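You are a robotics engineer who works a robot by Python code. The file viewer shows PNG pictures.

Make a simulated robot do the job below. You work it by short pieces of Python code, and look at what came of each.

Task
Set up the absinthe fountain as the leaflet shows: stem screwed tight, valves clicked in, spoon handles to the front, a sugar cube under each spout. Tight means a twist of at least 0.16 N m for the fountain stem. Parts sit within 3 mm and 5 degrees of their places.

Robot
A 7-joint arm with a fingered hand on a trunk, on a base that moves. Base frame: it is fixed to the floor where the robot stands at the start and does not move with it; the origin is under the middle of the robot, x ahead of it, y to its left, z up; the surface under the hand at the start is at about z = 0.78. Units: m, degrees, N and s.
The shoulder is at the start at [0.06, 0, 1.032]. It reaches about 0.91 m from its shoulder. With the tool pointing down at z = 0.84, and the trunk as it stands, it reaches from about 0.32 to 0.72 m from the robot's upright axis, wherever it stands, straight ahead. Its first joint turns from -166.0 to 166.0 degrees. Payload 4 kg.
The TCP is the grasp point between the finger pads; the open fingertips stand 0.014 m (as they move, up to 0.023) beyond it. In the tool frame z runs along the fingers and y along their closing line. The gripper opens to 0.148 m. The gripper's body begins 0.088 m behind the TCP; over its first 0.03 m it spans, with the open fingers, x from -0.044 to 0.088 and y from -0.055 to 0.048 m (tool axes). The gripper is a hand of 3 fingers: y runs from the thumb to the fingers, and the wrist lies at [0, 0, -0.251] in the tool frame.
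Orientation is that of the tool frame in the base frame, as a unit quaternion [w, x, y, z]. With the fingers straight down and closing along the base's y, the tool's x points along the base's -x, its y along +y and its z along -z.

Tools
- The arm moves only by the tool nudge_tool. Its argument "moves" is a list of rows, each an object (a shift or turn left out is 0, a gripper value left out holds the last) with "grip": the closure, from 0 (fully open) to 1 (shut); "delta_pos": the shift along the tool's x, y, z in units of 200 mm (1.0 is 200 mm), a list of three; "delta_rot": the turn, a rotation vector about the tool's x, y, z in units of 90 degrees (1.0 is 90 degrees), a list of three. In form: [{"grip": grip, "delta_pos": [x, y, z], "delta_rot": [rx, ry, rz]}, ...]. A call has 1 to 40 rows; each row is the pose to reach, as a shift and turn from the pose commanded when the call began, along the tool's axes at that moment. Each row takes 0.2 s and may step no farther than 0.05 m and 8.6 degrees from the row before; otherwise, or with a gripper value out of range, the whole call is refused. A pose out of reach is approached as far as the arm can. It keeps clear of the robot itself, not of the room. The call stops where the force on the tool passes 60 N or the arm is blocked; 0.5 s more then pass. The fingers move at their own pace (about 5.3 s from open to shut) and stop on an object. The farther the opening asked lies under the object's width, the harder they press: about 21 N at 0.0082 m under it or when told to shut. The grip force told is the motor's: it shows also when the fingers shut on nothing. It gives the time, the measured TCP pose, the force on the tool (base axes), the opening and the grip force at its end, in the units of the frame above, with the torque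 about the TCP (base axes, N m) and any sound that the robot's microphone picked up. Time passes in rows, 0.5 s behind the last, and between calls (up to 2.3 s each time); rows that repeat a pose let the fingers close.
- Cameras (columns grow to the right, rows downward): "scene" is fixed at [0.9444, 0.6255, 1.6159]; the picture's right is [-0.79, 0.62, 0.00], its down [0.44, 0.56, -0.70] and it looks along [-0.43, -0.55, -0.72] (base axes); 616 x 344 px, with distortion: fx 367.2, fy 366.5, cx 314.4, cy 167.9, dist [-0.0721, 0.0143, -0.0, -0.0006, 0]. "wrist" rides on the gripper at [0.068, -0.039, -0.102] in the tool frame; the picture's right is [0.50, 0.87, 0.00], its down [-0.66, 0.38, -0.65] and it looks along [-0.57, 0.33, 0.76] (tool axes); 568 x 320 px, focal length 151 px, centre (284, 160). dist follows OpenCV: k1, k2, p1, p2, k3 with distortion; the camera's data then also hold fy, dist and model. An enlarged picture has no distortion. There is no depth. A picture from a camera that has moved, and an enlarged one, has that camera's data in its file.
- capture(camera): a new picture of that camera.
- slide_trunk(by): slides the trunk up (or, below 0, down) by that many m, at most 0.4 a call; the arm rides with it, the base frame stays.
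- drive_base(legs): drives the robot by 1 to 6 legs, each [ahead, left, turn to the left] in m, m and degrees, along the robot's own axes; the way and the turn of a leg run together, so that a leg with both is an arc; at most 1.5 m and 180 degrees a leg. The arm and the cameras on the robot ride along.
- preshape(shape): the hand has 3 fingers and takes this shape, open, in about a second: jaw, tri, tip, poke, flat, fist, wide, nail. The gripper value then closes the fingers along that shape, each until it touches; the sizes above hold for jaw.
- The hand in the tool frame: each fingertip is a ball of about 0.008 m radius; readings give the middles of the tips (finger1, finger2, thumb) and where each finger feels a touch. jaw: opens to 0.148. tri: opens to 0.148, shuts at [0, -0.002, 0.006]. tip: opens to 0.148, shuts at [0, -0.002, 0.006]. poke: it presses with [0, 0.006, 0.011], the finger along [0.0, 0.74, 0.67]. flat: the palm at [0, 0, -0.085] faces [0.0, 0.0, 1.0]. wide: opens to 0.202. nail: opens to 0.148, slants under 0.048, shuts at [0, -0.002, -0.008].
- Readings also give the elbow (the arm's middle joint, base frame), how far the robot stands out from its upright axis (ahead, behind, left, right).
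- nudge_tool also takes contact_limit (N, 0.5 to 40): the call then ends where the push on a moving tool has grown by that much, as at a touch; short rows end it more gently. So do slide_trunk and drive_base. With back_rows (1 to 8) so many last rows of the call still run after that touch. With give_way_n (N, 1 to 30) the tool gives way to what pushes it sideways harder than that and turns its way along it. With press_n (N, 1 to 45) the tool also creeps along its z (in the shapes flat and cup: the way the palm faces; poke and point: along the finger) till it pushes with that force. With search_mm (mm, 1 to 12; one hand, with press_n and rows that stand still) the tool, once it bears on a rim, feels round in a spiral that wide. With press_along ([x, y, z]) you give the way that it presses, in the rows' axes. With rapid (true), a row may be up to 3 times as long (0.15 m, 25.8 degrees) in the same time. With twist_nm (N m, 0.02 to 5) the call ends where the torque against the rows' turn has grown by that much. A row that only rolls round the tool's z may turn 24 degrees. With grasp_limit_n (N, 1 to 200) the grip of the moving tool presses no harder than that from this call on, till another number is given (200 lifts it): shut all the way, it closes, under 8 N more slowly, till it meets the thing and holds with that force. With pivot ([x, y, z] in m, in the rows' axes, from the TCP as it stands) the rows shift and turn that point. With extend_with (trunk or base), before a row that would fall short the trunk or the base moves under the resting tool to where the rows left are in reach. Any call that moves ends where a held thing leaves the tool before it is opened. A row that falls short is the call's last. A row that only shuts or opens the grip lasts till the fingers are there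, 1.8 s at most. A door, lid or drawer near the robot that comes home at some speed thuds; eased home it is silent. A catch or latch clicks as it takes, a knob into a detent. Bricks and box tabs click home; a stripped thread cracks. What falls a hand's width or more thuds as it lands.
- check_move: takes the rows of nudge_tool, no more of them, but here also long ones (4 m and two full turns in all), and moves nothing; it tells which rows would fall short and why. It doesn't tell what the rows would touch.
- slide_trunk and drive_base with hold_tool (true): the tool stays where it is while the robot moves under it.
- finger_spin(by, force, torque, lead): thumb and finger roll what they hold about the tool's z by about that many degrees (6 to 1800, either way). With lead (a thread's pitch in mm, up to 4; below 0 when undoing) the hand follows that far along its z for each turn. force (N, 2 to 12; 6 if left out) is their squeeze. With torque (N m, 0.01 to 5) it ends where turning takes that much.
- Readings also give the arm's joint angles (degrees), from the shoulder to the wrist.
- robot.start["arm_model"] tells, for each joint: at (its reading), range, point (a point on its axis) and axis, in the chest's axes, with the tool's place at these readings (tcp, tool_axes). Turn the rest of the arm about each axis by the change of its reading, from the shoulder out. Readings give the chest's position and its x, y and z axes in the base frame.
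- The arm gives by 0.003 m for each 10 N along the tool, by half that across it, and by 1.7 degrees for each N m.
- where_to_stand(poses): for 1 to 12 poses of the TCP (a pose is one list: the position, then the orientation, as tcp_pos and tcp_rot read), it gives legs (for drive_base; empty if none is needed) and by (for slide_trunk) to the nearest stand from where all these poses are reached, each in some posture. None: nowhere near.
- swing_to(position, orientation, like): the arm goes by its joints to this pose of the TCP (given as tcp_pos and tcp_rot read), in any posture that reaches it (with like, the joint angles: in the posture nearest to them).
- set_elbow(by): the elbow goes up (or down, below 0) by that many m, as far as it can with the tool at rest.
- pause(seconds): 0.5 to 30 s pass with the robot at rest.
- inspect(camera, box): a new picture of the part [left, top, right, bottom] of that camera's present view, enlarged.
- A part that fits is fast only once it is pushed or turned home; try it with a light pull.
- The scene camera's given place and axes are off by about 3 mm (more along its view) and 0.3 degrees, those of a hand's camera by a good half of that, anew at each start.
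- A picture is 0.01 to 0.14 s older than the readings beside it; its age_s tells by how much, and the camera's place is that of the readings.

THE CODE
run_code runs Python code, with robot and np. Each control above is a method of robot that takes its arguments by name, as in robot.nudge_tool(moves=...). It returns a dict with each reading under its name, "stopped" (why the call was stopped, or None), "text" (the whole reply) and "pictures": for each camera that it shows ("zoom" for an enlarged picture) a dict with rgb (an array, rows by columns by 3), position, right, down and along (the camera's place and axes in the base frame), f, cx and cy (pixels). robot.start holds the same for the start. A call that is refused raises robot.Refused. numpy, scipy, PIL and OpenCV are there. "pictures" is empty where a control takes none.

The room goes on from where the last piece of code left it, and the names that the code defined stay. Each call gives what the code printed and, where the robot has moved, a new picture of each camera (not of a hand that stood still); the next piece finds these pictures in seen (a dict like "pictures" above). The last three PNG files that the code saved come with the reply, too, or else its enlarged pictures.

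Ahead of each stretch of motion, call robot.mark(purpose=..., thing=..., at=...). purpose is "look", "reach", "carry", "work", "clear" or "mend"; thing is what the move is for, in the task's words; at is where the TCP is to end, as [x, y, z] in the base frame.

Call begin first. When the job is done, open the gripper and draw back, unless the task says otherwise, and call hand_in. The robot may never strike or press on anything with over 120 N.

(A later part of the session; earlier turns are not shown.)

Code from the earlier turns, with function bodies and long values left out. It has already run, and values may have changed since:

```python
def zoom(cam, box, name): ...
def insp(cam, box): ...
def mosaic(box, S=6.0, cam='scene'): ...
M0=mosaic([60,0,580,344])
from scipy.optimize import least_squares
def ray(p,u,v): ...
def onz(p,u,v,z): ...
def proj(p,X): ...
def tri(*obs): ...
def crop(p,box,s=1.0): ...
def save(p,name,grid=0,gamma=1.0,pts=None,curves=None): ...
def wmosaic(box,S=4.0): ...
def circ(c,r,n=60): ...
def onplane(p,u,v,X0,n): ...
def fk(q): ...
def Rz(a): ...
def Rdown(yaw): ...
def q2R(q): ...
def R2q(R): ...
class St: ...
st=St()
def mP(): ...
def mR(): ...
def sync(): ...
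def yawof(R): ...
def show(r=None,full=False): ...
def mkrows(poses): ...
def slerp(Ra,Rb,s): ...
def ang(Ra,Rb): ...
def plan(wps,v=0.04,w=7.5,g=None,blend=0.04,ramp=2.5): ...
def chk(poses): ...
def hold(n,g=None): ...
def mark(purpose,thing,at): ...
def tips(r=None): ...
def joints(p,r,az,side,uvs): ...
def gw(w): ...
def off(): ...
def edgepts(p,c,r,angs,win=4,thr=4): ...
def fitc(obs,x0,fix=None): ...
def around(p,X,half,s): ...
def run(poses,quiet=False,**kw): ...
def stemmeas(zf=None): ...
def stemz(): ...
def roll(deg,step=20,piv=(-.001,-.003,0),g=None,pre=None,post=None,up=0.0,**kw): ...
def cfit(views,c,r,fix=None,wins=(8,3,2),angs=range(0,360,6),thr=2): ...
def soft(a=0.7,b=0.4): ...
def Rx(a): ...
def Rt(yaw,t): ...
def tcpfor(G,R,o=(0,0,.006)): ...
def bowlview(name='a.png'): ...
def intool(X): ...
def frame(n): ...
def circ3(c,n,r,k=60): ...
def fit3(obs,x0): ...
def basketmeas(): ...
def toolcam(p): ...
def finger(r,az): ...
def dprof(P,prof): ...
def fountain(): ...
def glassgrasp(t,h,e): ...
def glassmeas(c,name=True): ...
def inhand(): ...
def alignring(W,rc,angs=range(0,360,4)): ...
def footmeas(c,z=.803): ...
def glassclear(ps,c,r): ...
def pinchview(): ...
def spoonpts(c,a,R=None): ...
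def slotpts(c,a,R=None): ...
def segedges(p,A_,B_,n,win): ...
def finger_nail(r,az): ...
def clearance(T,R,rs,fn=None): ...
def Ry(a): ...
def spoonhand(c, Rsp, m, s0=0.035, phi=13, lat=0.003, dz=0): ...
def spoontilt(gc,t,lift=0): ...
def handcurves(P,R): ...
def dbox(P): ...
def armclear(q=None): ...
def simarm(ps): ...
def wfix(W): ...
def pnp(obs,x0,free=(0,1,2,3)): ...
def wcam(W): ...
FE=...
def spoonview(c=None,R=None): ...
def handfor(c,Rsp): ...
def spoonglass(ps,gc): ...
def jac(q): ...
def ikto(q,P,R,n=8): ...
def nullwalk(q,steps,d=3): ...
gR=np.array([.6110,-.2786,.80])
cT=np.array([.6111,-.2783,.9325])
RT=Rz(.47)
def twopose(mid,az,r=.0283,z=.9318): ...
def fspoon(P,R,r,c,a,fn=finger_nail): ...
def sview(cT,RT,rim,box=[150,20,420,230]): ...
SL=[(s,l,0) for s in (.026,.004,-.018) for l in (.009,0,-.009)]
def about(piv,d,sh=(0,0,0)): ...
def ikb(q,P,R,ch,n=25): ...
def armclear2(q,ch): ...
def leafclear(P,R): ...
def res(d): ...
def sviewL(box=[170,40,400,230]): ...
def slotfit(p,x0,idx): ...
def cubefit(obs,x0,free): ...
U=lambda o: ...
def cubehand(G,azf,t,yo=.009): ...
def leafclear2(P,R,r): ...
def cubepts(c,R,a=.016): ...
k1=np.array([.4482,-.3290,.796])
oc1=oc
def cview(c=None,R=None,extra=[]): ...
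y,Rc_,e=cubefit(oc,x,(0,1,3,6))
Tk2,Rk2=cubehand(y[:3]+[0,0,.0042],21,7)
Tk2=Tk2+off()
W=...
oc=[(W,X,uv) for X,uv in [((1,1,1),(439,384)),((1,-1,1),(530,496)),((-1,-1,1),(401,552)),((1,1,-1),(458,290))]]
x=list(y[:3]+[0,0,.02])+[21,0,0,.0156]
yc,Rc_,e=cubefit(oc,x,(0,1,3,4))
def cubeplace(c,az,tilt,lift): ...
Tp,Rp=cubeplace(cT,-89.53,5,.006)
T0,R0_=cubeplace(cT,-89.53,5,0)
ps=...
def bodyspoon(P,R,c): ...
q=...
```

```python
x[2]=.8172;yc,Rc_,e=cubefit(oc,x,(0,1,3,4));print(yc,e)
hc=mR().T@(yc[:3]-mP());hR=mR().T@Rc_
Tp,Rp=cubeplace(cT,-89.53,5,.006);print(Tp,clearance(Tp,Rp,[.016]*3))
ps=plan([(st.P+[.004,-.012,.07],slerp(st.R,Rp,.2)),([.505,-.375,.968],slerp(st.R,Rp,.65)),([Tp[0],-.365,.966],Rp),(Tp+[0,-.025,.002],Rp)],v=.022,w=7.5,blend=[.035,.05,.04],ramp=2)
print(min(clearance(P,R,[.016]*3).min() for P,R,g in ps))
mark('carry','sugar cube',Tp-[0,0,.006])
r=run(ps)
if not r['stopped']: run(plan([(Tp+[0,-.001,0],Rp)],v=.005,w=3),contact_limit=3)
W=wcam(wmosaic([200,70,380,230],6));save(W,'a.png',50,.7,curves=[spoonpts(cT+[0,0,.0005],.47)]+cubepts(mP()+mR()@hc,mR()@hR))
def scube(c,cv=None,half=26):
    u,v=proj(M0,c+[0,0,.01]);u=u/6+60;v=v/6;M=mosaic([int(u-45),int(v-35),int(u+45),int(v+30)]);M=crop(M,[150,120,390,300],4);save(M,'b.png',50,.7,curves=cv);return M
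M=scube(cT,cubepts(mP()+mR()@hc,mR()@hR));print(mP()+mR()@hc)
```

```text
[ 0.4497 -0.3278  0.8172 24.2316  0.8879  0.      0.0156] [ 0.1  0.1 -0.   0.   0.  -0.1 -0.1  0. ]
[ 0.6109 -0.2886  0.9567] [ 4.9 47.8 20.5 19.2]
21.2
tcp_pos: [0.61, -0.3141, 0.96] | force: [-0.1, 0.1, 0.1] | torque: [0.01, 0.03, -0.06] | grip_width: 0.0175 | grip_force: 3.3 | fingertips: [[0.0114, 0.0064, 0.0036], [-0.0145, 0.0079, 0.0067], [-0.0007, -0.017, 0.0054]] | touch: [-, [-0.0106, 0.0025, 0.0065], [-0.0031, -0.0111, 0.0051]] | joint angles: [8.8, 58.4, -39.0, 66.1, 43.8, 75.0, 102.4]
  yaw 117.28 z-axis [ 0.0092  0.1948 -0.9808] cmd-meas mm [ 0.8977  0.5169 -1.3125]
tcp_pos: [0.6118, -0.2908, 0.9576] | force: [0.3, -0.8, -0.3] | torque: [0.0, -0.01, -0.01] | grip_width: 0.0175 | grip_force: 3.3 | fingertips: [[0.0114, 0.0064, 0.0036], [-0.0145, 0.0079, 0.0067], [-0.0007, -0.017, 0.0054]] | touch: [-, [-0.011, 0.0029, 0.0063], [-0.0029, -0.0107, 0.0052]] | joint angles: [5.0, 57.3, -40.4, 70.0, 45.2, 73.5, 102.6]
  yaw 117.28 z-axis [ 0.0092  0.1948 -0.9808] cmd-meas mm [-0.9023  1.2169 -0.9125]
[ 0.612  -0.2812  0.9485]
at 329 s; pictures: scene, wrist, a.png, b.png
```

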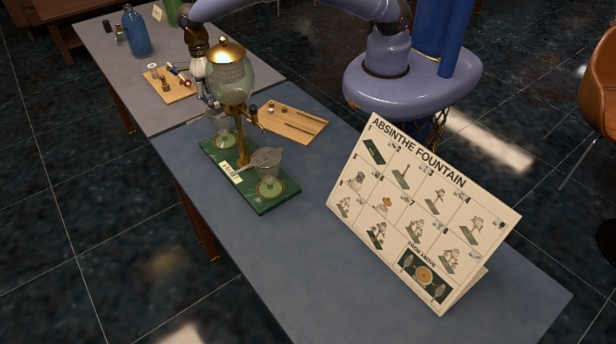

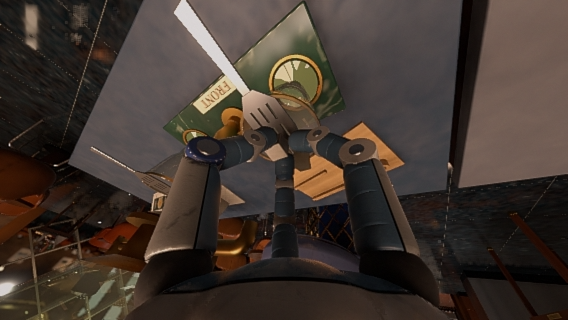

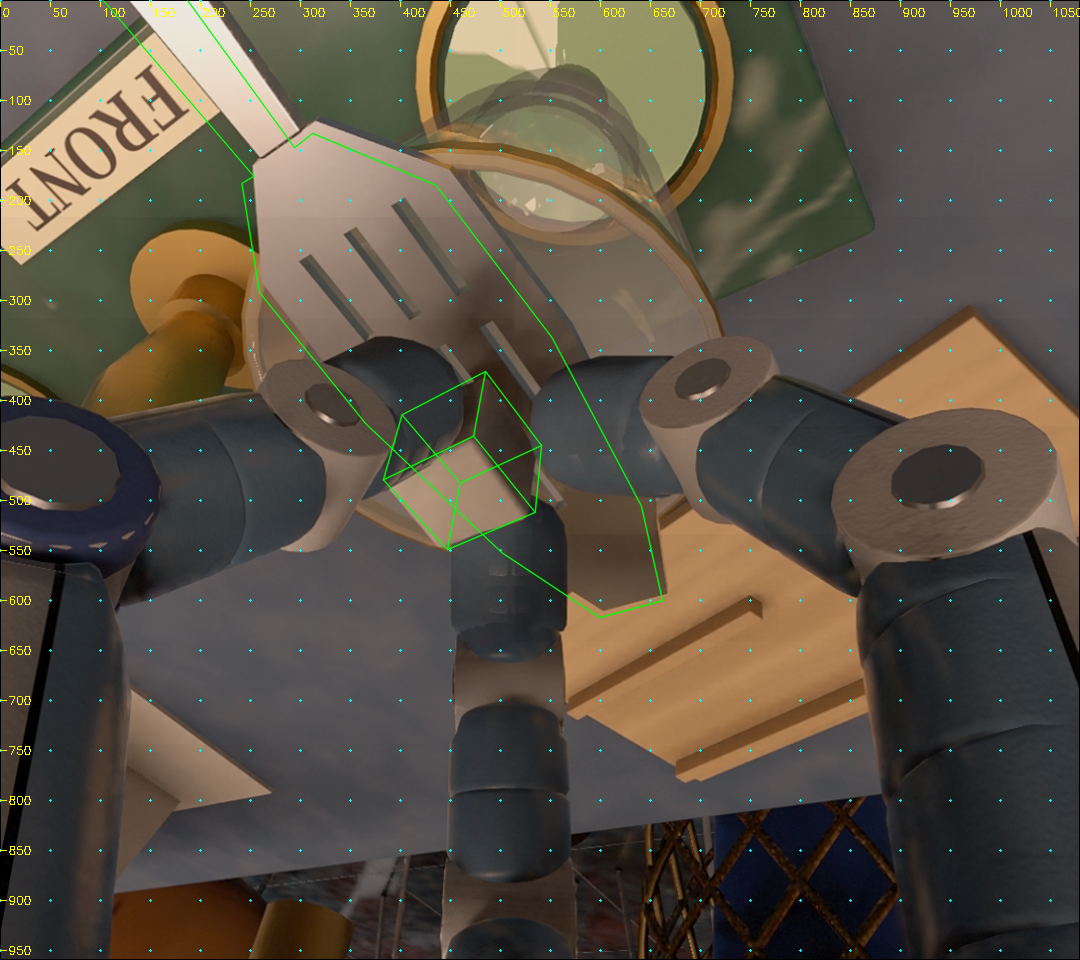

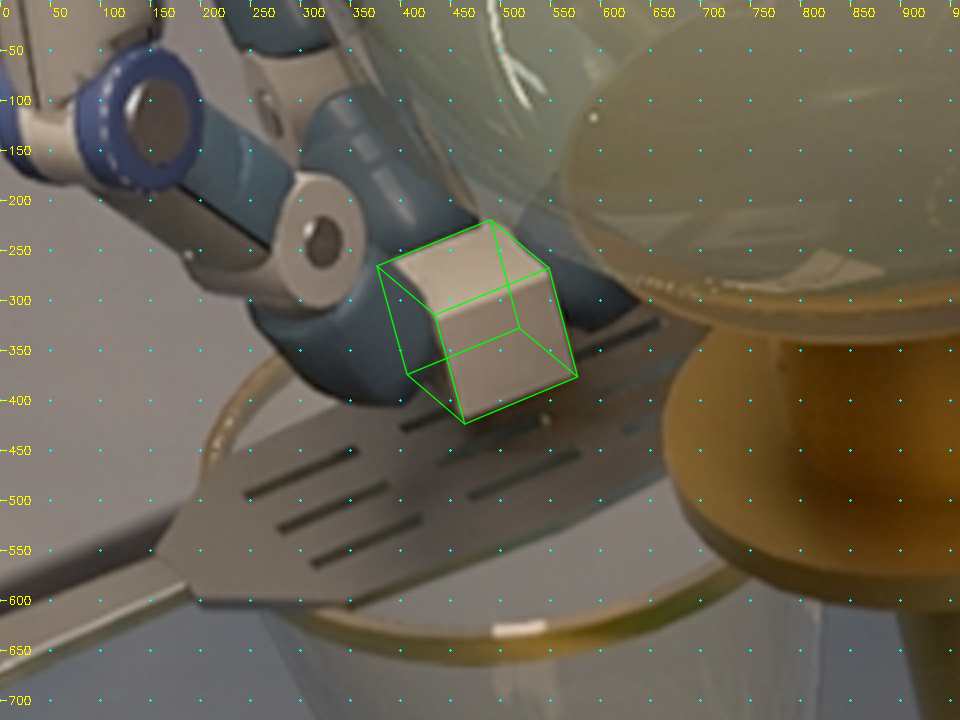

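```python
print(slotfit(M,[.6111,-.2783,.933,.4],[0,1,2,3]))
oms=[(M,SL[i],uv) for i,uv in {0:(367,542),1:(334,507),2:(302,474),3:(524,476)}.items()]
ys,Rs,e=pnp(oms,[.6111,-.2783,.933,.45,0,0],(0,1));print('spoon scene',ys,e)
ows=[(W,FE[k],uv) for k,uv in dict(rootL=(259,157),rootR=(301,131),tipL=(603,610),tipR=(667,594)).items()]+[(W,SL[1],(382,275)),(W,SL[2],(429,248))]
print('spoon wrist',pnp(ows,ys,(0,1,3))[::2],pnp(ows,ys,(0,1,2,3))[::2])
owc=[(W,X,uv) for X,uv in [((1,1,1),(472,437)),((1,-1,1),(533,512)),((-1,-1,1),(447,547))]]
omc=[(M,X,uv) for X,uv in [((-1,1,1),(435,316)),((-1,-1,1),(549,269)),((1,-1,1),(492,222)),((-1,1,-1),(465,423)),((-1,-1,-1),(577,376))]]
def joint(ys,ows,owc,omc,x0):
    Rs=Rz(ys[3])
    def rr(p,X,uv): return (proj(p,X)-np.array(uv))/p['f']*np.linalg.norm(X-p['position'])*1000
    def res(x):
        d=x[6:9];R=Rz(x[3])@Ry(x[4])@Rx(x[5])
        o=[rr(p,ys[:3]+Rs@np.array(X)-d,uv) for p,X,uv in ows]+[rr(p,x[:3]+R@np.array(X)*.0078-d,uv) for p,X,uv in owc]+[rr(p,x[:3]+R@np.array(X)*.0078,uv) for p,X,uv in omc]
        return np.concatenate(o+[d*100,(x[:3]-d-mP()-mR()@hc)*200])
    s_=least_squares(res,np.r_[x0,0,0,0],x_scale=[.001]*3+[1]*3+[.001]*3);return s_.x,np.round(s_.fun,1)
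xj,e=joint(ys,ows,owc,omc,list(mP()+mR()@hc)+[-89.5,5,0]);print(xj,e)
```

```text
[ 610.26 -278.16    0.48]
spoon scene [ 0.6112 -0.278   0.933   0.45    0.      0.    ] [ 0.1 -0.   0.   0.1 -0.1 -0.  -0.  -0.1]
spoon wrist (array([ 0.6123, -0.2803,  0.933 , -0.0023,  0.    ,  0.    ]), array([ 0. ,  0.4, -0. , -0.1,  0. ,  0.3, -0.1,  0.1, -0. , -0.4,  0.1, -0.3])) (array([ 0.6123, -0.2802,  0.9329,  0.0145,  0.    ,  0.    ]), array([ 0. ,  0.5,  0. , -0. , -0. ,  0.2, -0.1,  0. , -0. , -0.4,  0.1, -0.3]))
[  0.6122  -0.2797   0.9496 -90.2927   4.3641   0.2335  -0.0009   0.0023   0.0001] [-0.1  0.8 -0.2  0.2  0.5  0.3  0.4 -0.  -0.1 -0.2 -0.  -0.1  0.  -0.4 -0.2 -0.3 -0.3 -0.3  0.3 -0.2  0.1  0.1  0.2 -0.2  0.1 -0.3 -0.1 -0.1 -0.1
  0.2  0.   0.2 -0.2  0.2]
at 329 s; pictures: none, as the robot has not moved
```

```python
Tc,Rc=about(xj[:3],.6,[-.0011,.0008,-.0068])
mark('carry','sugar cube',Tc)
run(plan([(Tc,Rc)],v=.002,w=1),contact_limit=1.5)
W=wcam(wmosaic([200,70,380,230],6));Wc=crop(W,[200,100,720,640],1.8);save(Wc,'a.png',50,.7)
M=scube(cT);print(mP()+mR()@hc)
```

```text
tcp_pos: [0.6098, -0.2878, 0.9505] | force: [0.6, 0.1, -0.2] | torque: [-0.01, -0.02, 0.0] | grip_width: 0.0175 | grip_force: 2.5 | fingertips: [[0.0114, 0.0064, 0.0036], [-0.0145, 0.0079, 0.0067], [-0.0007, -0.017, 0.0054]] | touch: [-, [-0.0114, 0.0025, 0.0058], [-0.0029, -0.0107, 0.0057]] | joint angles: [5.0, 57.7, -40.1, 70.5, 45.3, 72.7, 101.8]
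  yaw 117.80 z-axis [ 0.0039  0.1953 -0.9807] cmd-meas mm [ 0.101  -0.9964 -0.6125]
[ 0.6099 -0.2782  0.9414]
at 330 s; pictures: scene, wrist, a.png, b.png
```

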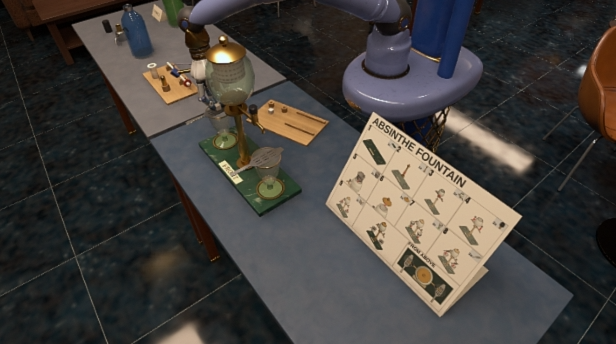

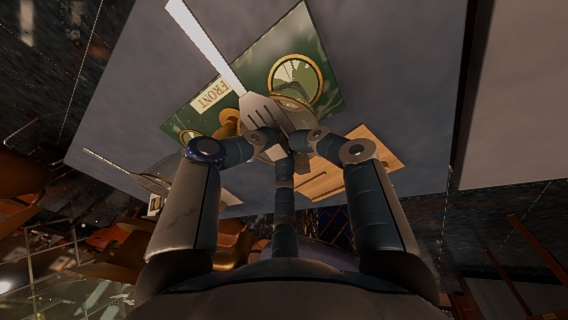

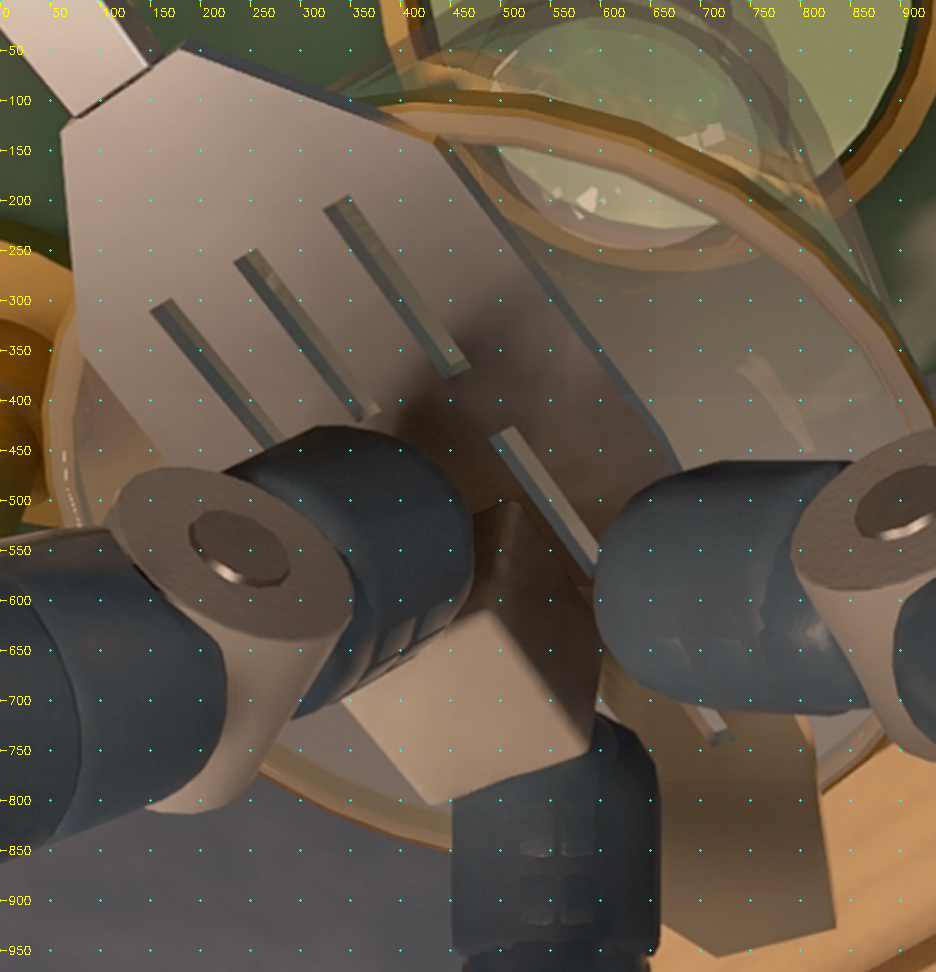

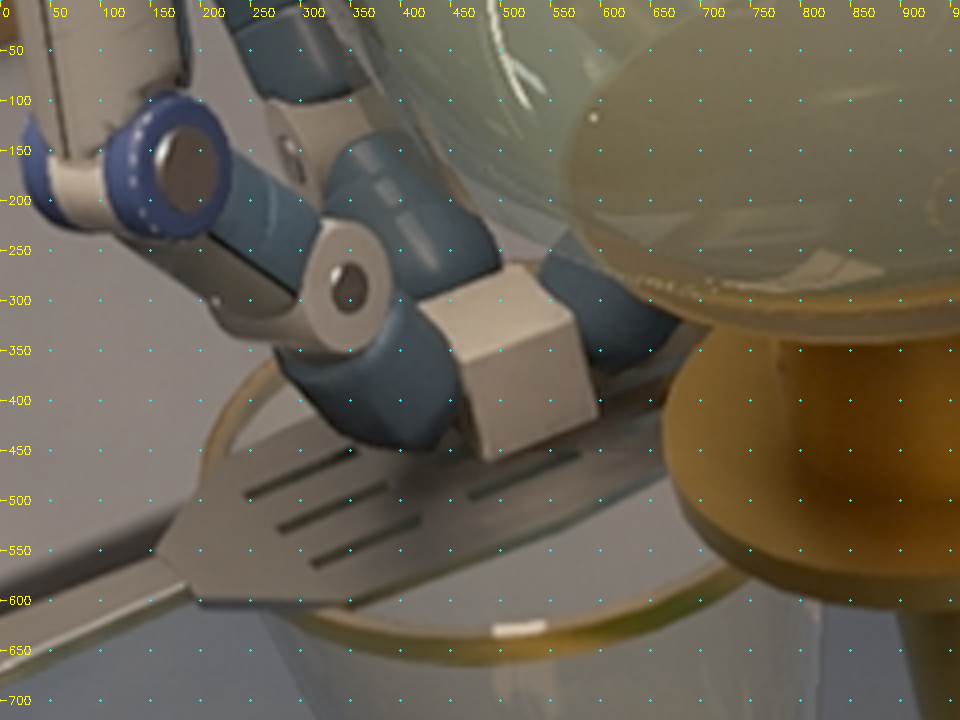

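```python
ows=[(Wc,FE[k],uv) for k,uv in dict(rootL=(75,117),rootR=(150,67),tipL=(717,957),tipR=(836,928),shR=(434,146)).items()]+[(Wc,SL[1],(310,338)),(Wc,SL[2],(399,290))]
owc=[(Wc,X,uv) for X,uv in [((1,1,1),(490,609)),((1,-1,1),(589,750)),((-1,-1,1),(433,807)),((1,1,-1),(517,500))]]
omc=[(M,X,uv) for X,uv in [((-1,1,1),(463,361)),((-1,-1,1),(575,316)),((1,-1,1),(521,262)),((-1,1,-1),(487,461)),((-1,-1,-1),(599,415))]]
xj,e=joint(ys,ows,owc,omc,list(mP()+mR()@hc)+[-89.5,5,0]);print(xj,e)
Rj=Rz(xj[3])@Ry(xj[4])@Rx(xj[5]);print(cubepts(xj[:3],Rj,.0158)[1])
print((tips()+xj[6:9]-xj[:3])@Rj, fspoon(mP()+xj[6:9],mR(),.016,cT,.47,finger))
save(M,'b.png',50,.7,curves=cubepts(xj[:3],Rj,.0156))
```

```text
[  0.6107  -0.2783   0.9434 -91.8546   2.5567  -0.4515  -0.0001   0.0003   0.0008] [-0.   0.7  0.2  0.3  0.7 -0.1  0.5 -0.2 -0.8 -0.  -0.2 -0.2 -0.2 -0.2 -0.1  0.3  0.1  0.1 -0.2 -0.2  0.1 -0.5 -0.1 -0.2 -0.  -0.2 -0.  -0.2  0.3
  0.1  0.2  0.3 -0.   0.   0.1  0.2 -0.1  0.2]
[[ 0.6183 -0.2861  0.9351]
 [ 0.6025 -0.2855  0.9352]
 [ 0.603  -0.2698  0.936 ]
 [ 0.6188 -0.2703  0.9358]
 [ 0.6183 -0.2861  0.9351]]
[[ 0.0213 -0.0007  0.0027]
 [-0.0007 -0.0148  0.0029]
 [-0.0008  0.0137  0.0043]] [2.8 6.3 6.2]
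at 330 s; pictures: b.png
```

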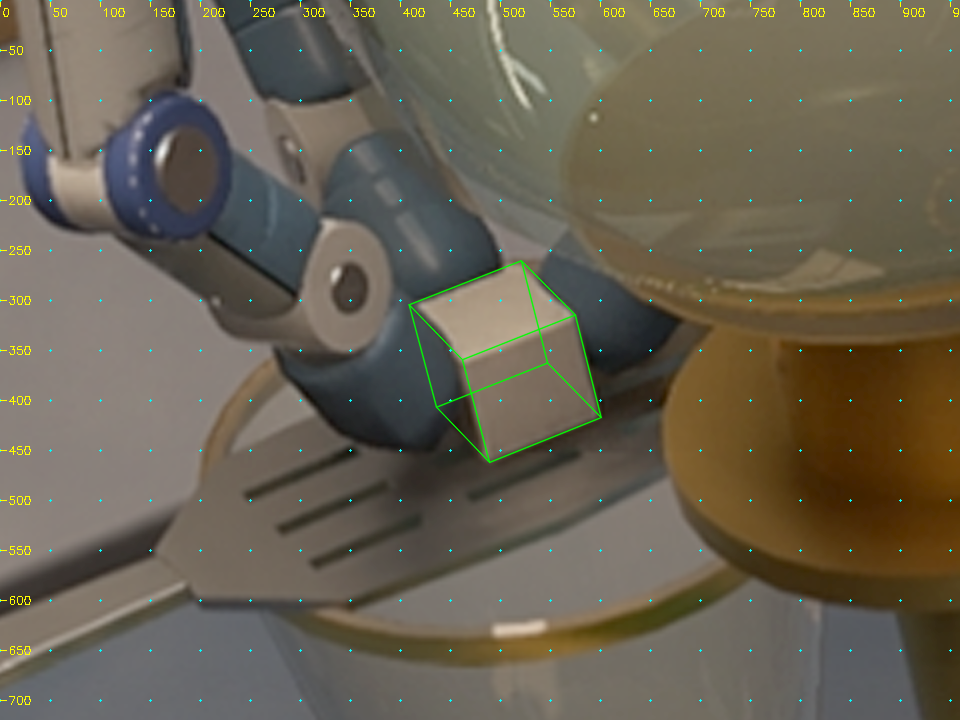

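```python
def aboutR(piv,Rr,sh=(0,0,0)): return np.array(piv)+Rr@(st.P-np.array(piv))+np.array(sh),Rr@st.R
Tc,Rc=aboutR(xj[:3]-xj[6:9]+off(),Rz(2.2)@Rx(-.7),[.0004,0,-.0017])
print(Rc[:,2],clearance(Tc-off()+xj[6:9],Rc,[.022]*3),fspoon(Tc-off()+xj[6:9],Rc,.016,cT,.47,finger),glassclear([(Tc-off()+xj[6:9],Rc,0)],gR,.022))
mark('carry','sugar cube',Tc)
run(plan([(Tc,Rc)],v=.0012,w=1.5)+[(Tc,Rc,None),(Tc,Rc,gw(.0275))])
W=wcam(wmosaic([200,70,380,230],6));Wc=crop(W,[200,100,720,640],1.8);save(Wc,'a.png',50,.7)
M=scube(cT,cubepts([.6111,-.2782,.9409],RT,.0156))
```

```text
[-0.003   0.177  -0.9842] [ 3.3 45.4 20.4 17.2] [1.7 4.7 4.6] 4.1
tcp_pos: [0.6096, -0.2881, 0.9484] | force: [0.0, -0.1, 0.5] | mean force: [-0.04, 0.09, 0.39] | torque: [-0.02, 0.0, -0.01] | grip_width: 0.0272 | grip_force: 0.1 | fingertips: [[0.0171, 0.0094, 0.0064], [-0.0186, 0.0107, 0.0062], [0.0003, -0.0219, 0.0055]] | joint angles: [4.7, 57.9, -40.0, 70.3, 44.4, 72.3, 100.3]
  yaw 120.22 z-axis [-0.0047  0.1797 -0.9837] cmd-meas mm [ 1.0525 -0.6318 -0.1003]
at 333 s; pictures: scene, wrist, a.png, b.png
```

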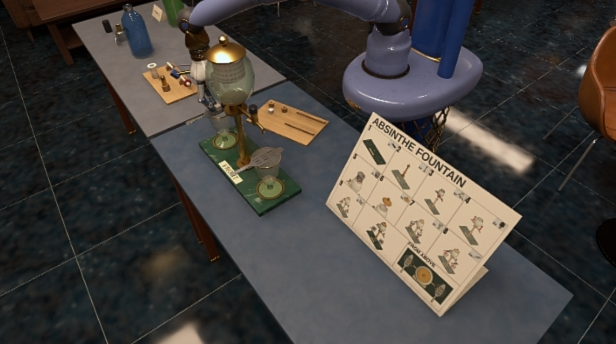

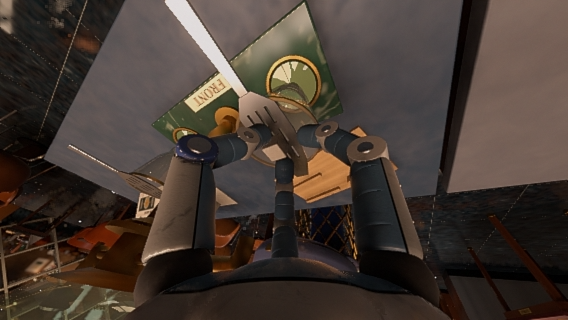

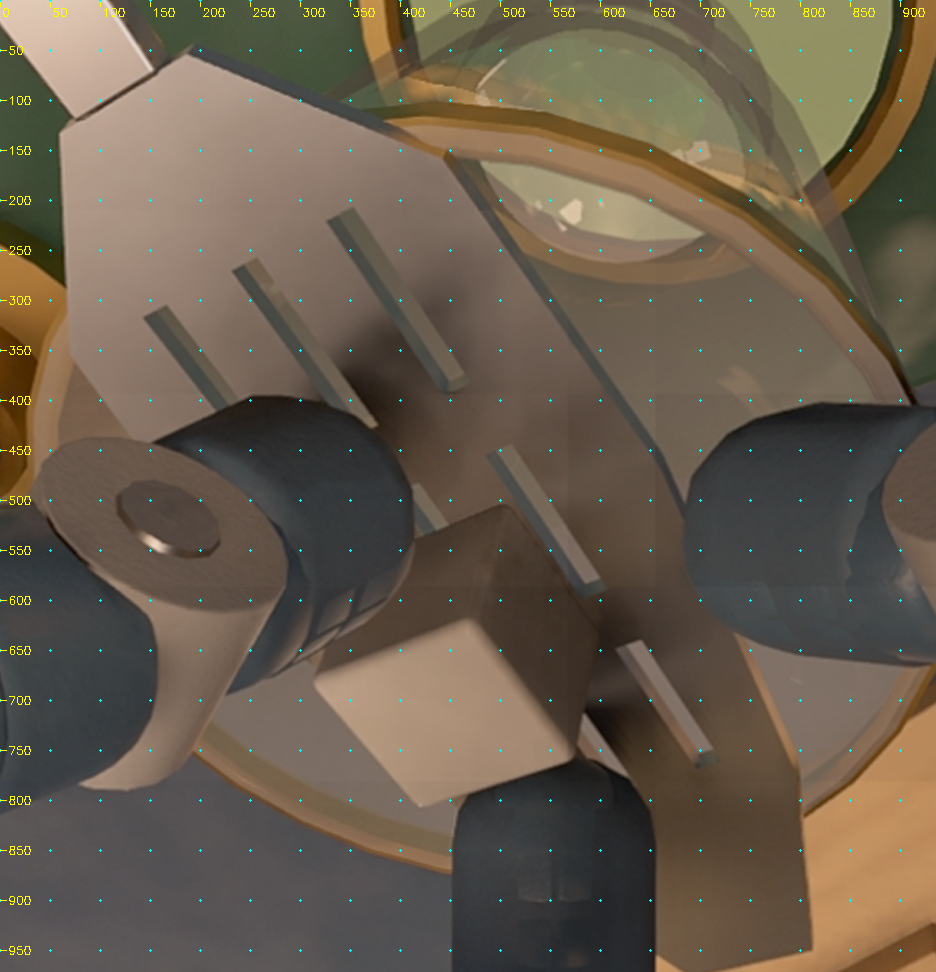

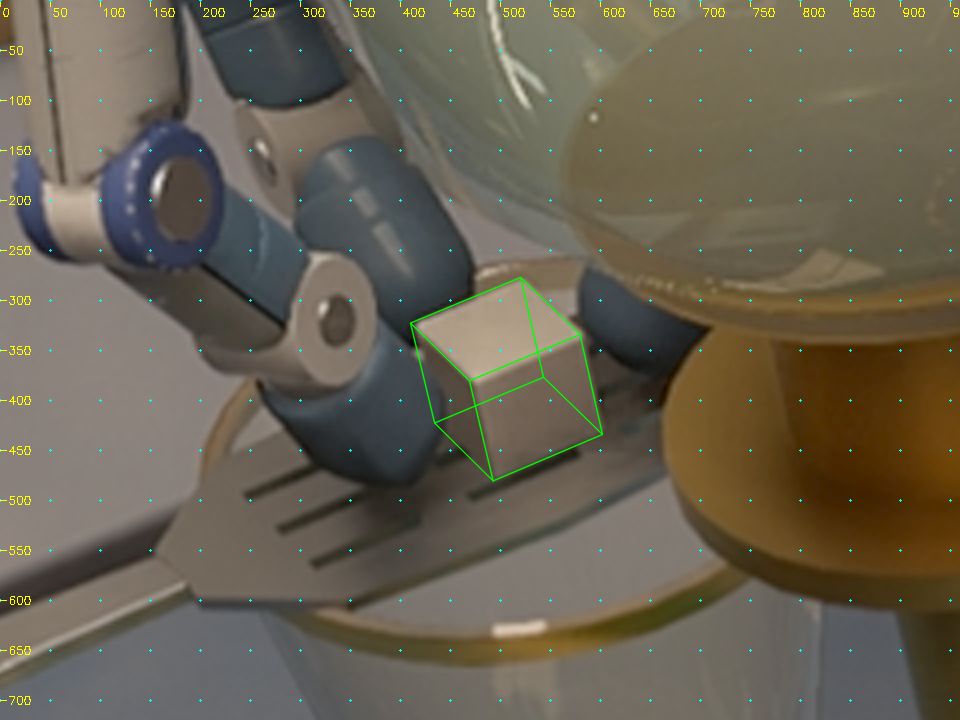

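```python
ows=[(Wc,FE[k],uv) for k,uv in dict(rootL=(76,119),rootR=(154,71),tipR=(813,950),shR=(442,159)).items()]+[(Wc,SL[2],(401,304)),(Wc,SL[5],(548,523)),(Wc,SL[8],(669,705))]
yw,_,e=pnp(ows,ys,(0,1,2,3));print(yw,e)
owc=[(Wc,X,uv) for X,uv in [((1,1,1),(470,618)),((1,-1,1),(573,758)),((-1,-1,1),(419,808)),((-1,1,1),(313,681)),((1,1,-1),(506,503)),((1,-1,-1),(599,635))]]
print(cubefit(owc,[.611,-.278,yw[2]+.0079,-89.5,0,0,.0156],(0,1,3,6))[::2])
k2=np.array([.3968,-.3266,.796])
Tk,Rk=cubehand(k2+[0,0,.0045],16.5,4);Tkh=Tk+[0,0,.03]
ps=plan([(st.P+[0,-.012,.010],st.R),(st.P+[-.005,-.075,.022],st.R),([.50,-.375,.965],slerp(st.R,Rk,.35)),(Tkh+[.005,-.005,.05],slerp(st.R,Rk,.9)),(Tkh,Rk)],v=.022,w=7.5,blend=[.006,.035,.05,.03],ramp=4)
ps=[(P,R,gw(.0275) if i<6 else gw(.032)) for i,(P,R,g) in enumerate(ps)]
def fcube(P,R,r,c,a):
    o=[]
    for az in (30,150,270):
        S,rad=finger(r,az);Q=(P+S@R.T-c)@Rz(a);o.append((np.linalg.norm(np.maximum(np.abs(Q)-.008,0),axis=1)-rad).min())
    return np.round(np.array(o)*1000,1)
for (P,R,g),q in zip(ps,simarm(ps)):
    print(np.round(P,4),clearance(P,R,[.022]*3),fspoon(P,R,.022,cT,.47,finger),glassclear([(P,R,0)],gR,.022),fcube(P,R,.022,cT+[0,0,.0085],.47),bodyspoon(P,R,cT),armclear(q))
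print(q);chk(ps)
```

```text
[ 0.6112 -0.2788  0.9333 -0.0394  0.      0.    ] [-0.1  0.2  0.6 -0.1  0.1  0.4 -0.4 -0.  -0.  -0.2 -0.1 -0.1 -0.1 -0.1]
(array([  0.6107,  -0.2782,   0.9412, -89.1571,   0.    ,   0.    ,   0.0154]), array([ 0.1,  0.3,  0. , -0.1, -0. , -0.1, -0.1,  0.1, -0. , -0.2, -0.1, -0.1]))
[ 0.6107 -0.2908  0.95  ] [ 4.2 48.7 21.2 18.3] [8.4 5.4 5.3] 2.6 [17.1  3.5  2.6] 101 60.5
[ 0.6106 -0.2968  0.955 ] [10.4 55.5 24.1 21.2] [16.1 10.4 10.3] 6.7 [23.1  3.8  2.7] 107 66.3
[ 0.61   -0.3088  0.9598] [20.1 68.2 30.3 26.3] [28.9 15.  14.8] 14.0 [35.1  9.6  8.1] 114 75.5
[ 0.6086 -0.3267  0.9633] [30.8 83.  41.4 35.7] [46.6 25.2 23.9] 20.7 [53.2 25.2 23.5] 120 87.0
[ 0.6049 -0.3468  0.9669] [47.3 96.5 57.5 46.8] [67.  42.7 40.1] 28.5 [73.4 45.7 42.6] 128 100.1
[ 0.5914 -0.3621  0.969 ] [ 61.5 109.5  80.4  50.2] [83.2 59.1 52.9] 37.2 [89.3 66.6 55.6] 135 113.1
[ 0.5716 -0.3674  0.9686] [ 69.  117.6 102.3  46.4] [89.5 70.6 57.4] 41.7 [97.3 83.6 57.6] 137 123.0
[ 0.5515 -0.3695  0.9676] [ 76.  125.2 119.6  48.6] [93.1 80.4 58.9] 48.3 [104.4 100.2  60.5] 136 131.6
[ 0.5321 -0.3711  0.9659] [ 84.1 133.8 136.2  59. ] [98.  91.2 62. ] 56.8 [112.6 117.2  70. ] 136 139.6
[ 0.5146 -0.371   0.9625] [ 86.2 138.6 151.7  73.2] [100.7 101.7  63.2] 65.1 [119.9 132.2  82. ] 134 145.6
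[ 0.499  -0.3694  0.9573] [ 74.2 138.8 164.5  89. ] [101.5 111.1  66.4] 74.0 [126.  145.   94.6] 129 149.4
[ 0.4854 -0.3662  0.9503] [ 63.7 137.5 173.  105.3] [101.6 118.8  72.2] 83.4 [129.5 155.6 106.8] 116 150.9
[ 0.4736 -0.3614  0.9416] [ 56.3 135.1 179.1 120.7] [100.9 124.9  79.8] 93.2 [127.8 163.8 118.7] 104 150.4
[ 0.4628 -0.3558  0.932 ] [ 55.7 133.2 184.  134.5] [ 97.  130.7  89.6] 97.6 [123.3 170.9 131.4] 91 149.1
[ 0.452  -0.3502  0.9224] [ 63.7 133.5 189.2 147.3] [ 91.6 137.2 101.7] 93.9 [119.5 178.3 145.8] 82 148.6
[ 0.4412 -0.3446  0.9128] [ 78.1 136.1 194.8 160.9] [ 85.5 144.4 115.7] 91.0 [118.4 186.2 160.7] 78 149.1
[ 0.4304 -0.339   0.9032] [ 96.8 141.2 200.7 175.5] [ 81.8 152.  130.8] 91.0 [120.3 194.3 174.2] 81 149.1
[ 0.4197 -0.3335  0.8931] [115.6 148.6 206.8 190.8] [ 82.2 160.2 144. ] 94.3 [124.8 200.3 186.2] 89 149.8
[ 0.4113 -0.3287  0.8766] [136.4 158.2 212.8 205.7] [ 86.2 161.  151.9] 99.2 [130.7 201.2 195.8] 97 149.7
[ 0.4081 -0.3262  0.8589] [146.6 166.6 217.5 215.7] [ 91.8 158.1 154.4] 104.1 [135.9 200.5 200.4] 99 147.7
[ 0.4068 -0.325   0.8461] [145.6 172.9 221.  222.3] [ 96.1 156.6 156.1] 108.1 [140.4 200.  203.2] 100 146.5
[ 0.4061 -0.3242  0.8384] [145.5 177.1 223.4 226.5] [ 98.8 156.1 157.7] 110.2 [143.3 199.8 204.8] 100 145.9
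[ 0.4058 -0.3239  0.8359] [145.5 178.6 224.3 227.9] [ 99.7 156.1 158.2] 111.0 [144.3 199.7 205.4] 100 145.8
[ 20.6836  44.8565 -18.1961 115.1844  22.635   25.7648 -11.3801]
23 rows: every row is in reach
fingertips at the last pose, as now bent (base frame): [[0.425, -0.318, 0.828], [0.401, -0.345, 0.83], [0.39, -0.308, 0.83]]
at 333 s; pictures: scene, wrist
```

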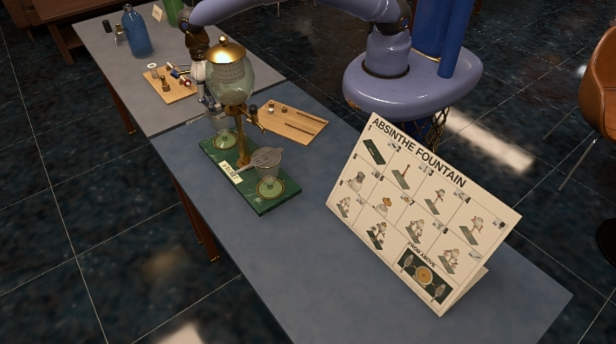

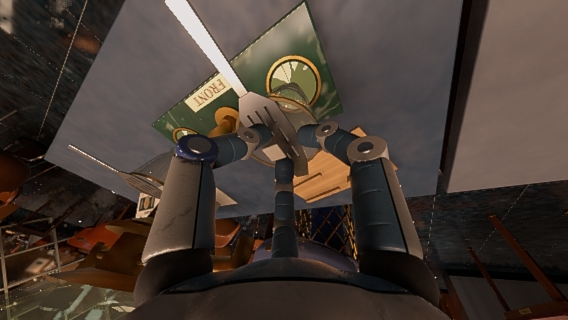

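```python
ps=plan([(st.P+[0,-.010,.011],st.R),(st.P+[-.002,-.075,.024],st.R),([.50,-.375,.965],slerp(st.R,Rk,.35)),(Tkh+[.005,-.005,.05],slerp(st.R,Rk,.9)),(Tkh,Rk)],v=.022,w=7.5,blend=[.006,.035,.05,.03],ramp=5)
ps=[(P,R,gw(.0275) if i<1 else gw(.032)) for i,(P,R,g) in enumerate(ps)]
mark('reach','sugar cube',Tk)
r=run(ps,grasp_limit_n=20)
W=wcam(wmosaic([230,90,340,200],6));W=crop(W,[0,0,660,660],1.5);save(W,'a.png',50,.7,curves=[circ([.372,-.360,.807],.011),circ([.352,-.304,.807],.011)])
M=scube(cT,cubepts([.6111,-.2782,.9409],RT,.0156)+[spoonpts(cT+[0,0,.0005],.47)])
```

```text
tcp_pos: [0.4053, -0.3241, 0.8356] | force: [0.1, -0.3, -0.4] | torque: [-0.01, 0.0, -0.01] | grip_width: 0.0325 | grip_force: 0.1 | fingertips: [[0.0212, 0.0119, 0.006], [-0.0208, 0.012, 0.0066], [0.0, -0.0237, 0.0057]] | joint angles: [20.8, 45.0, -18.0, 114.9, 22.2, 26.2, -10.7]
  yaw -133.80 z-axis [-0.0699 -0.0146 -0.9975] cmd-meas mm [0.5097 0.1688 0.2576]
at 338 s; pictures: scene, wrist, a.png, b.png
```

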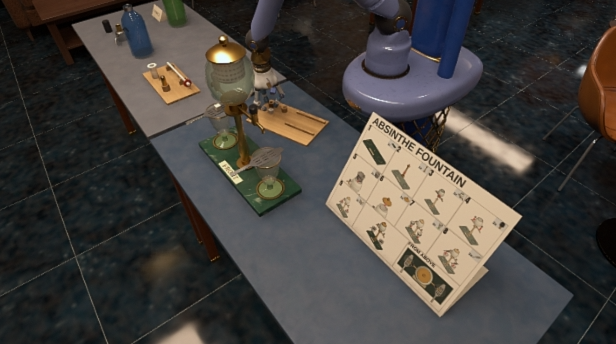

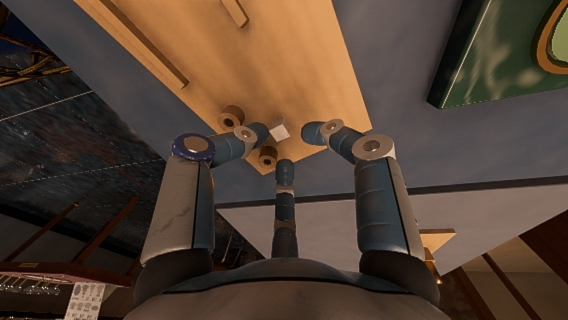

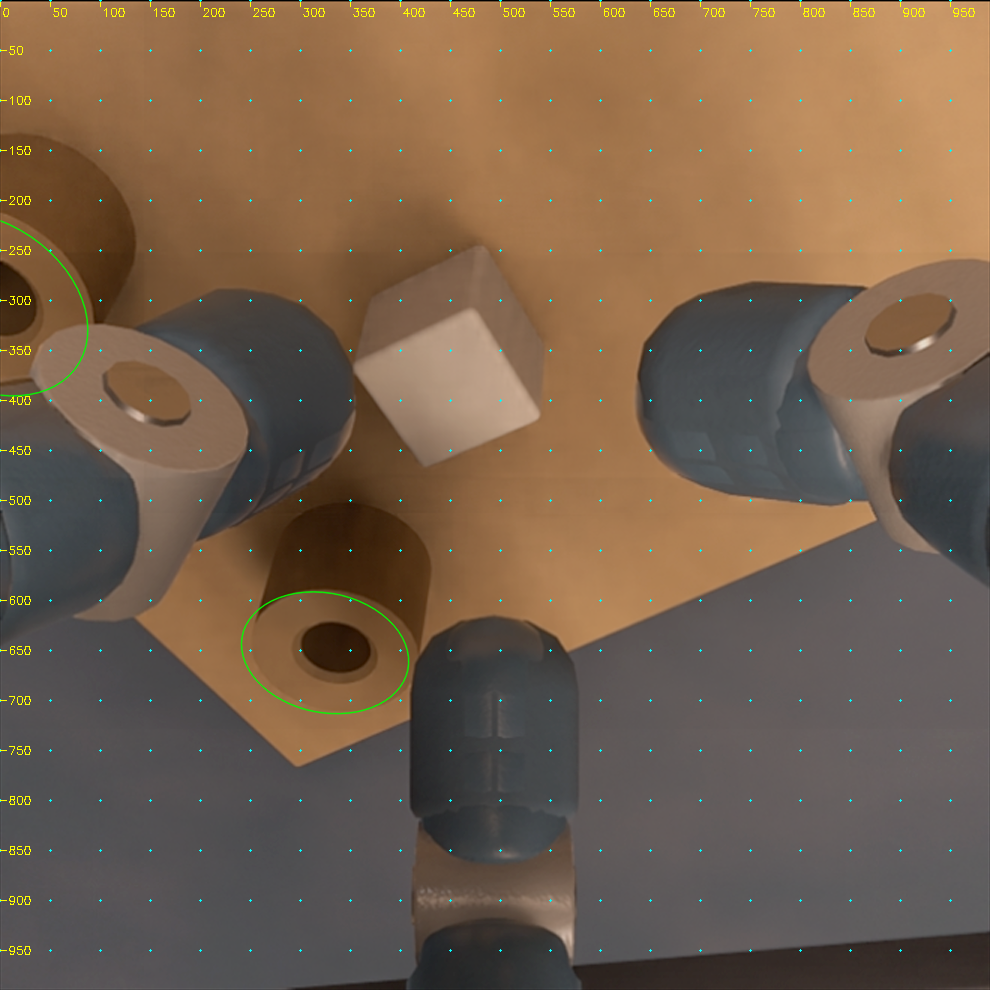

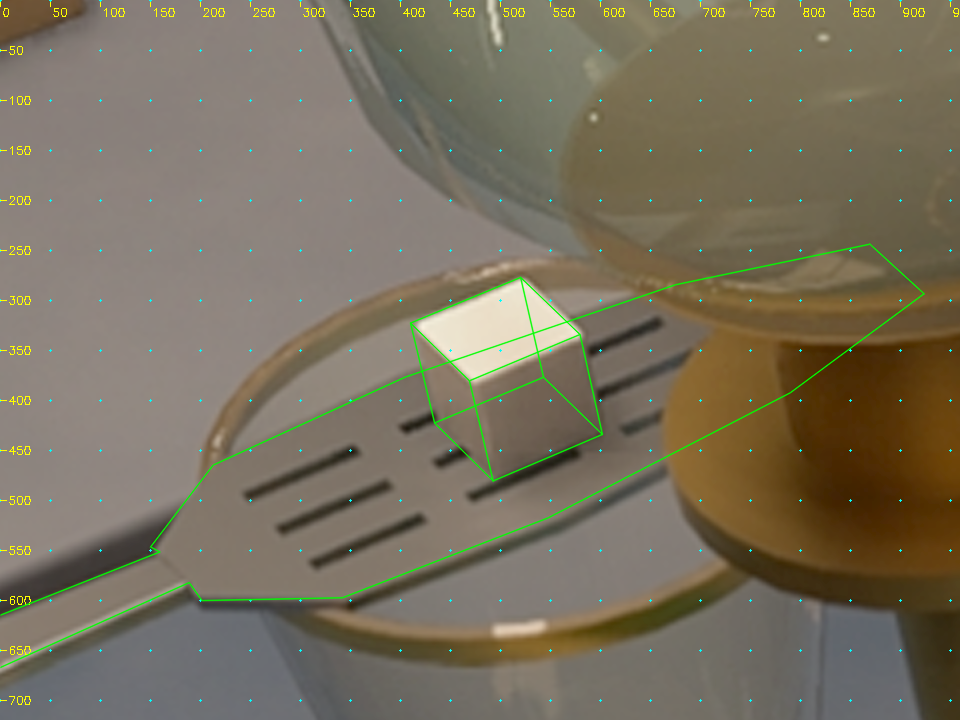

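```python
oc=[(W,X,uv) for X,uv in [((1,1,1),(472,306)),((1,-1,1),(542,415)),((-1,-1,1),(426,468)),((-1,1,1),(352,367)),((1,1,-1),(483,243)),((1,-1,-1),(546,348))]]
y,_,e=cubefit(oc,list(k2)+[16,0,0,.0155],(0,1,3,6));print(y,e)
k2=y[:3];ak=y[3]
Tk,Rk=cubehand(k2+[0,0,.0042],ak,4.5)
for hcen in ([.373,-.360],[.352,-.304]):
    print([round((np.hypot(np.maximum(np.hypot(*((Tk+finger(.024,az)[0]@Rk.T)[:,:2]-hcen).T)-.011,0),np.maximum((Tk+finger(.024,az)[0]@Rk.T)[:,2]-.808,0))-finger(.024,az)[1]).min()*1000,1) for az in (30,150,270)])
assert abs(ak-17)<4
mark('reach','sugar cube',Tk)
run(plan([(Tk+off()*.7,Rk)],v=.006,w=2),contact_limit=3)
W=cview();print((tips()-k2)@Rz(ak))
```

```text
[ 0.3976 -0.3262  0.796  16.1116  0.      0.      0.0156] [ 0.1  0.3 -0.1  0.2 -0.  -0.   0.1  0.  -0.1 -0.2 -0.  -0.3]
[np.float64(51.7), np.float64(6.7), np.float64(36.3)]
[np.float64(59.3), np.float64(45.8), np.float64(10.4)]
tcp_pos: [0.4069, -0.3235, 0.8044] | force: [-0.5, -0.2, 0.7] | torque: [0.02, -0.02, -0.01] | grip_width: 0.0325 | grip_force: 0.0 | fingertips: [[0.0212, 0.0119, 0.006], [-0.0208, 0.012, 0.0066], [0.0, -0.0237, 0.0057]] | joint angles: [22.3, 49.4, -15.8, 113.3, 23.5, 22.9, -11.3]
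  yaw -133.80 z-axis [-0.0699 -0.0146 -0.9975] cmd-meas mm [0.0878 0.0342 1.2557]
[[ 0.0335  0.0004  0.0007]
 [-0.0027 -0.0208  0.0026]
 [-0.0025  0.0205  0.0037]]
at 340 s; pictures: scene, wrist, a.png
```

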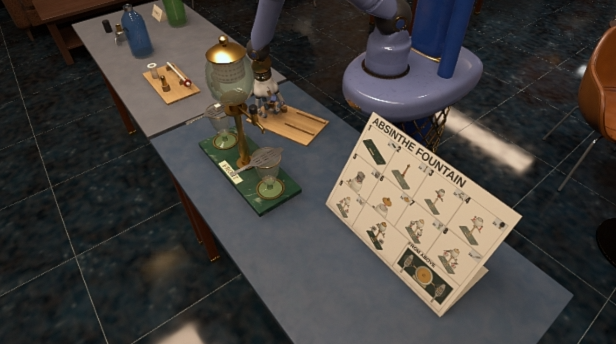

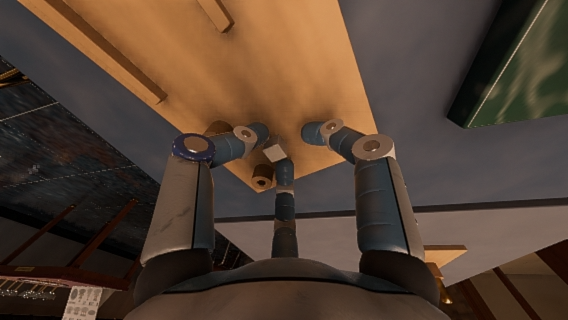

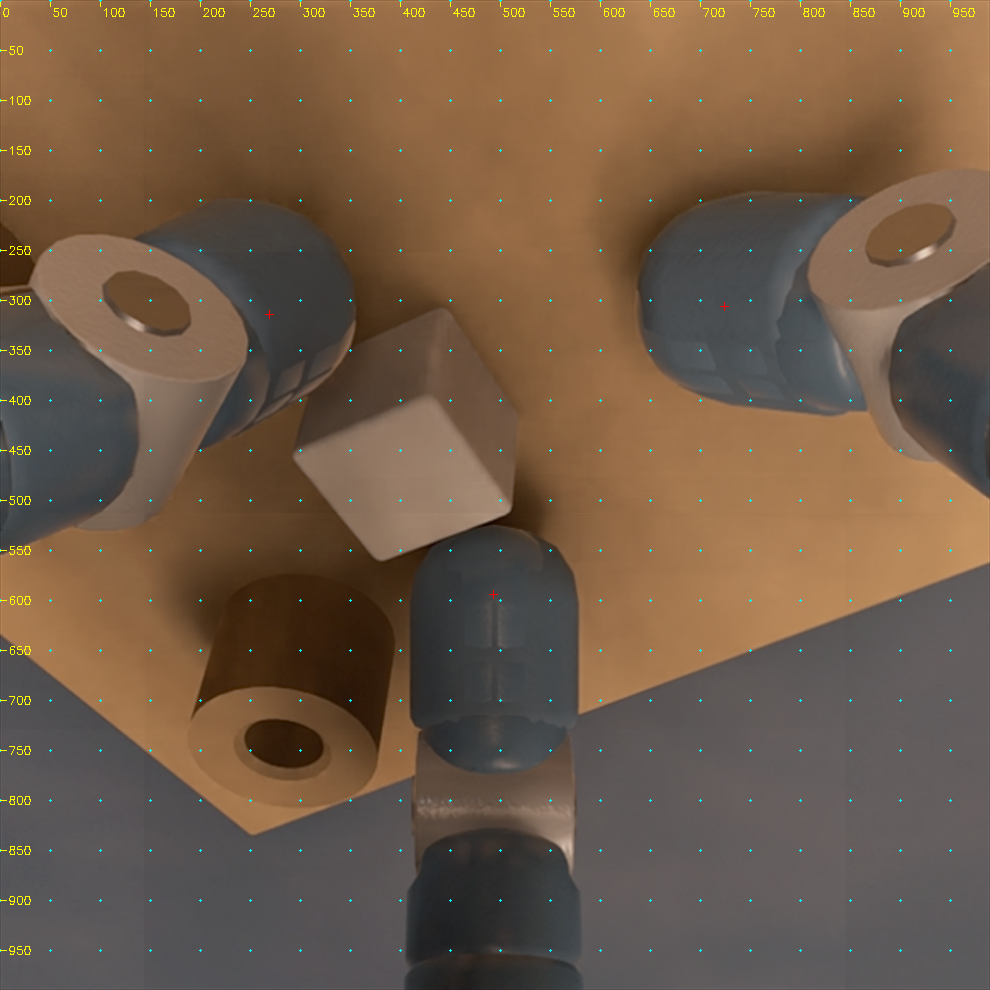

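```python
oc=[(W,X,uv) for X,uv in [((1,1,1),(429,394)),((1,-1,1),(513,510)),((-1,-1,1),(380,563)),((-1,1,1),(291,457)),((1,1,-1),(444,305)),((1,-1,-1),(520,415))]]
y,Rc_,e=cubefit(oc,list(k2)+[16,0,0,.0155],(0,1,3,6));print(y,e);print((tips()-y[:3])@Rc_)
Tk2,Rk2=cubehand(y[:3]+[0,0,.0042],y[3],7);Tk2=Tk2+off();print(Tk2-st.P)
mark('reach','sugar cube',Tk2)
run([((st.P+Tk2)/2,slerp(st.R,Rk2,.5),gw(.028)),(Tk2,Rk2,gw(.023))]+[(Tk2,Rk2,gw(.0135))]*2,grasp_limit_n=3)
if st.r['grip_force']>1.5:
    mark('carry','sugar cube',st.P+[0,0,.03])
    run(plan([(st.P+[0,0,.03],st.R)],v=.008,w=2))
W=cview()
M=scube(mP()-[0,0,.015])
```

```text
[ 0.3973 -0.3258  0.796  16.2779  0.      0.      0.0155] [ 0.   0.2 -0.   0.1  0.  -0.   0.1  0.  -0.  -0.2 -0.  -0.1]
[[ 0.0337 -0.0002  0.0007]
 [-0.0026 -0.0212  0.0026]
 [-0.0023  0.0201  0.0037]]
[-0.0004  0.0004  0.0007]
tcp_pos: [0.4067, -0.3235, 0.8065] | force: [0.9, 1.0, 0.2] | mean force: [0.04, -0.1, 0.31] | torque: [-0.01, -0.01, -0.03] | grip_width: 0.0174 | grip_force: 3.2 | fingertips: [[0.011, 0.0061, 0.0039], [-0.0127, 0.0086, 0.0064], [0.0005, -0.0156, 0.0051]] | touch: [-, [-0.0098, 0.004, 0.0059], [-0.0026, -0.0103, 0.0059]] | joint angles: [18.5, 50.7, -18.9, 111.8, 22.1, 25.6, -8.1]
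  yaw -133.75 z-axis [-0.1201 -0.0339 -0.9922] cmd-meas mm [-0.0657  0.4211 -0.1859]
tcp_pos: [0.4054, -0.3227, 0.836] | force: [0.3, -1.5, 0.3] | torque: [0.03, 0.0, -0.01] | grip_width: 0.017 | grip_force: 3.5 | fingertips: [[0.011, 0.0061, 0.0039], [-0.0145, 0.0079, 0.0061], [0.0006, -0.017, 0.0056]] | touch: [-, [-0.0105, 0.0024, 0.0064], [-0.0026, -0.0116, 0.0062]] | joint angles: [16.9, 46.4, -21.0, 113.2, 20.7, 28.8, -7.2]
  yaw -133.75 z-axis [-0.1201 -0.0339 -0.9922] cmd-meas mm [ 1.2343 -0.3789  0.3141]
at 344 s; pictures: scene, wrist, a.png, b.png
```

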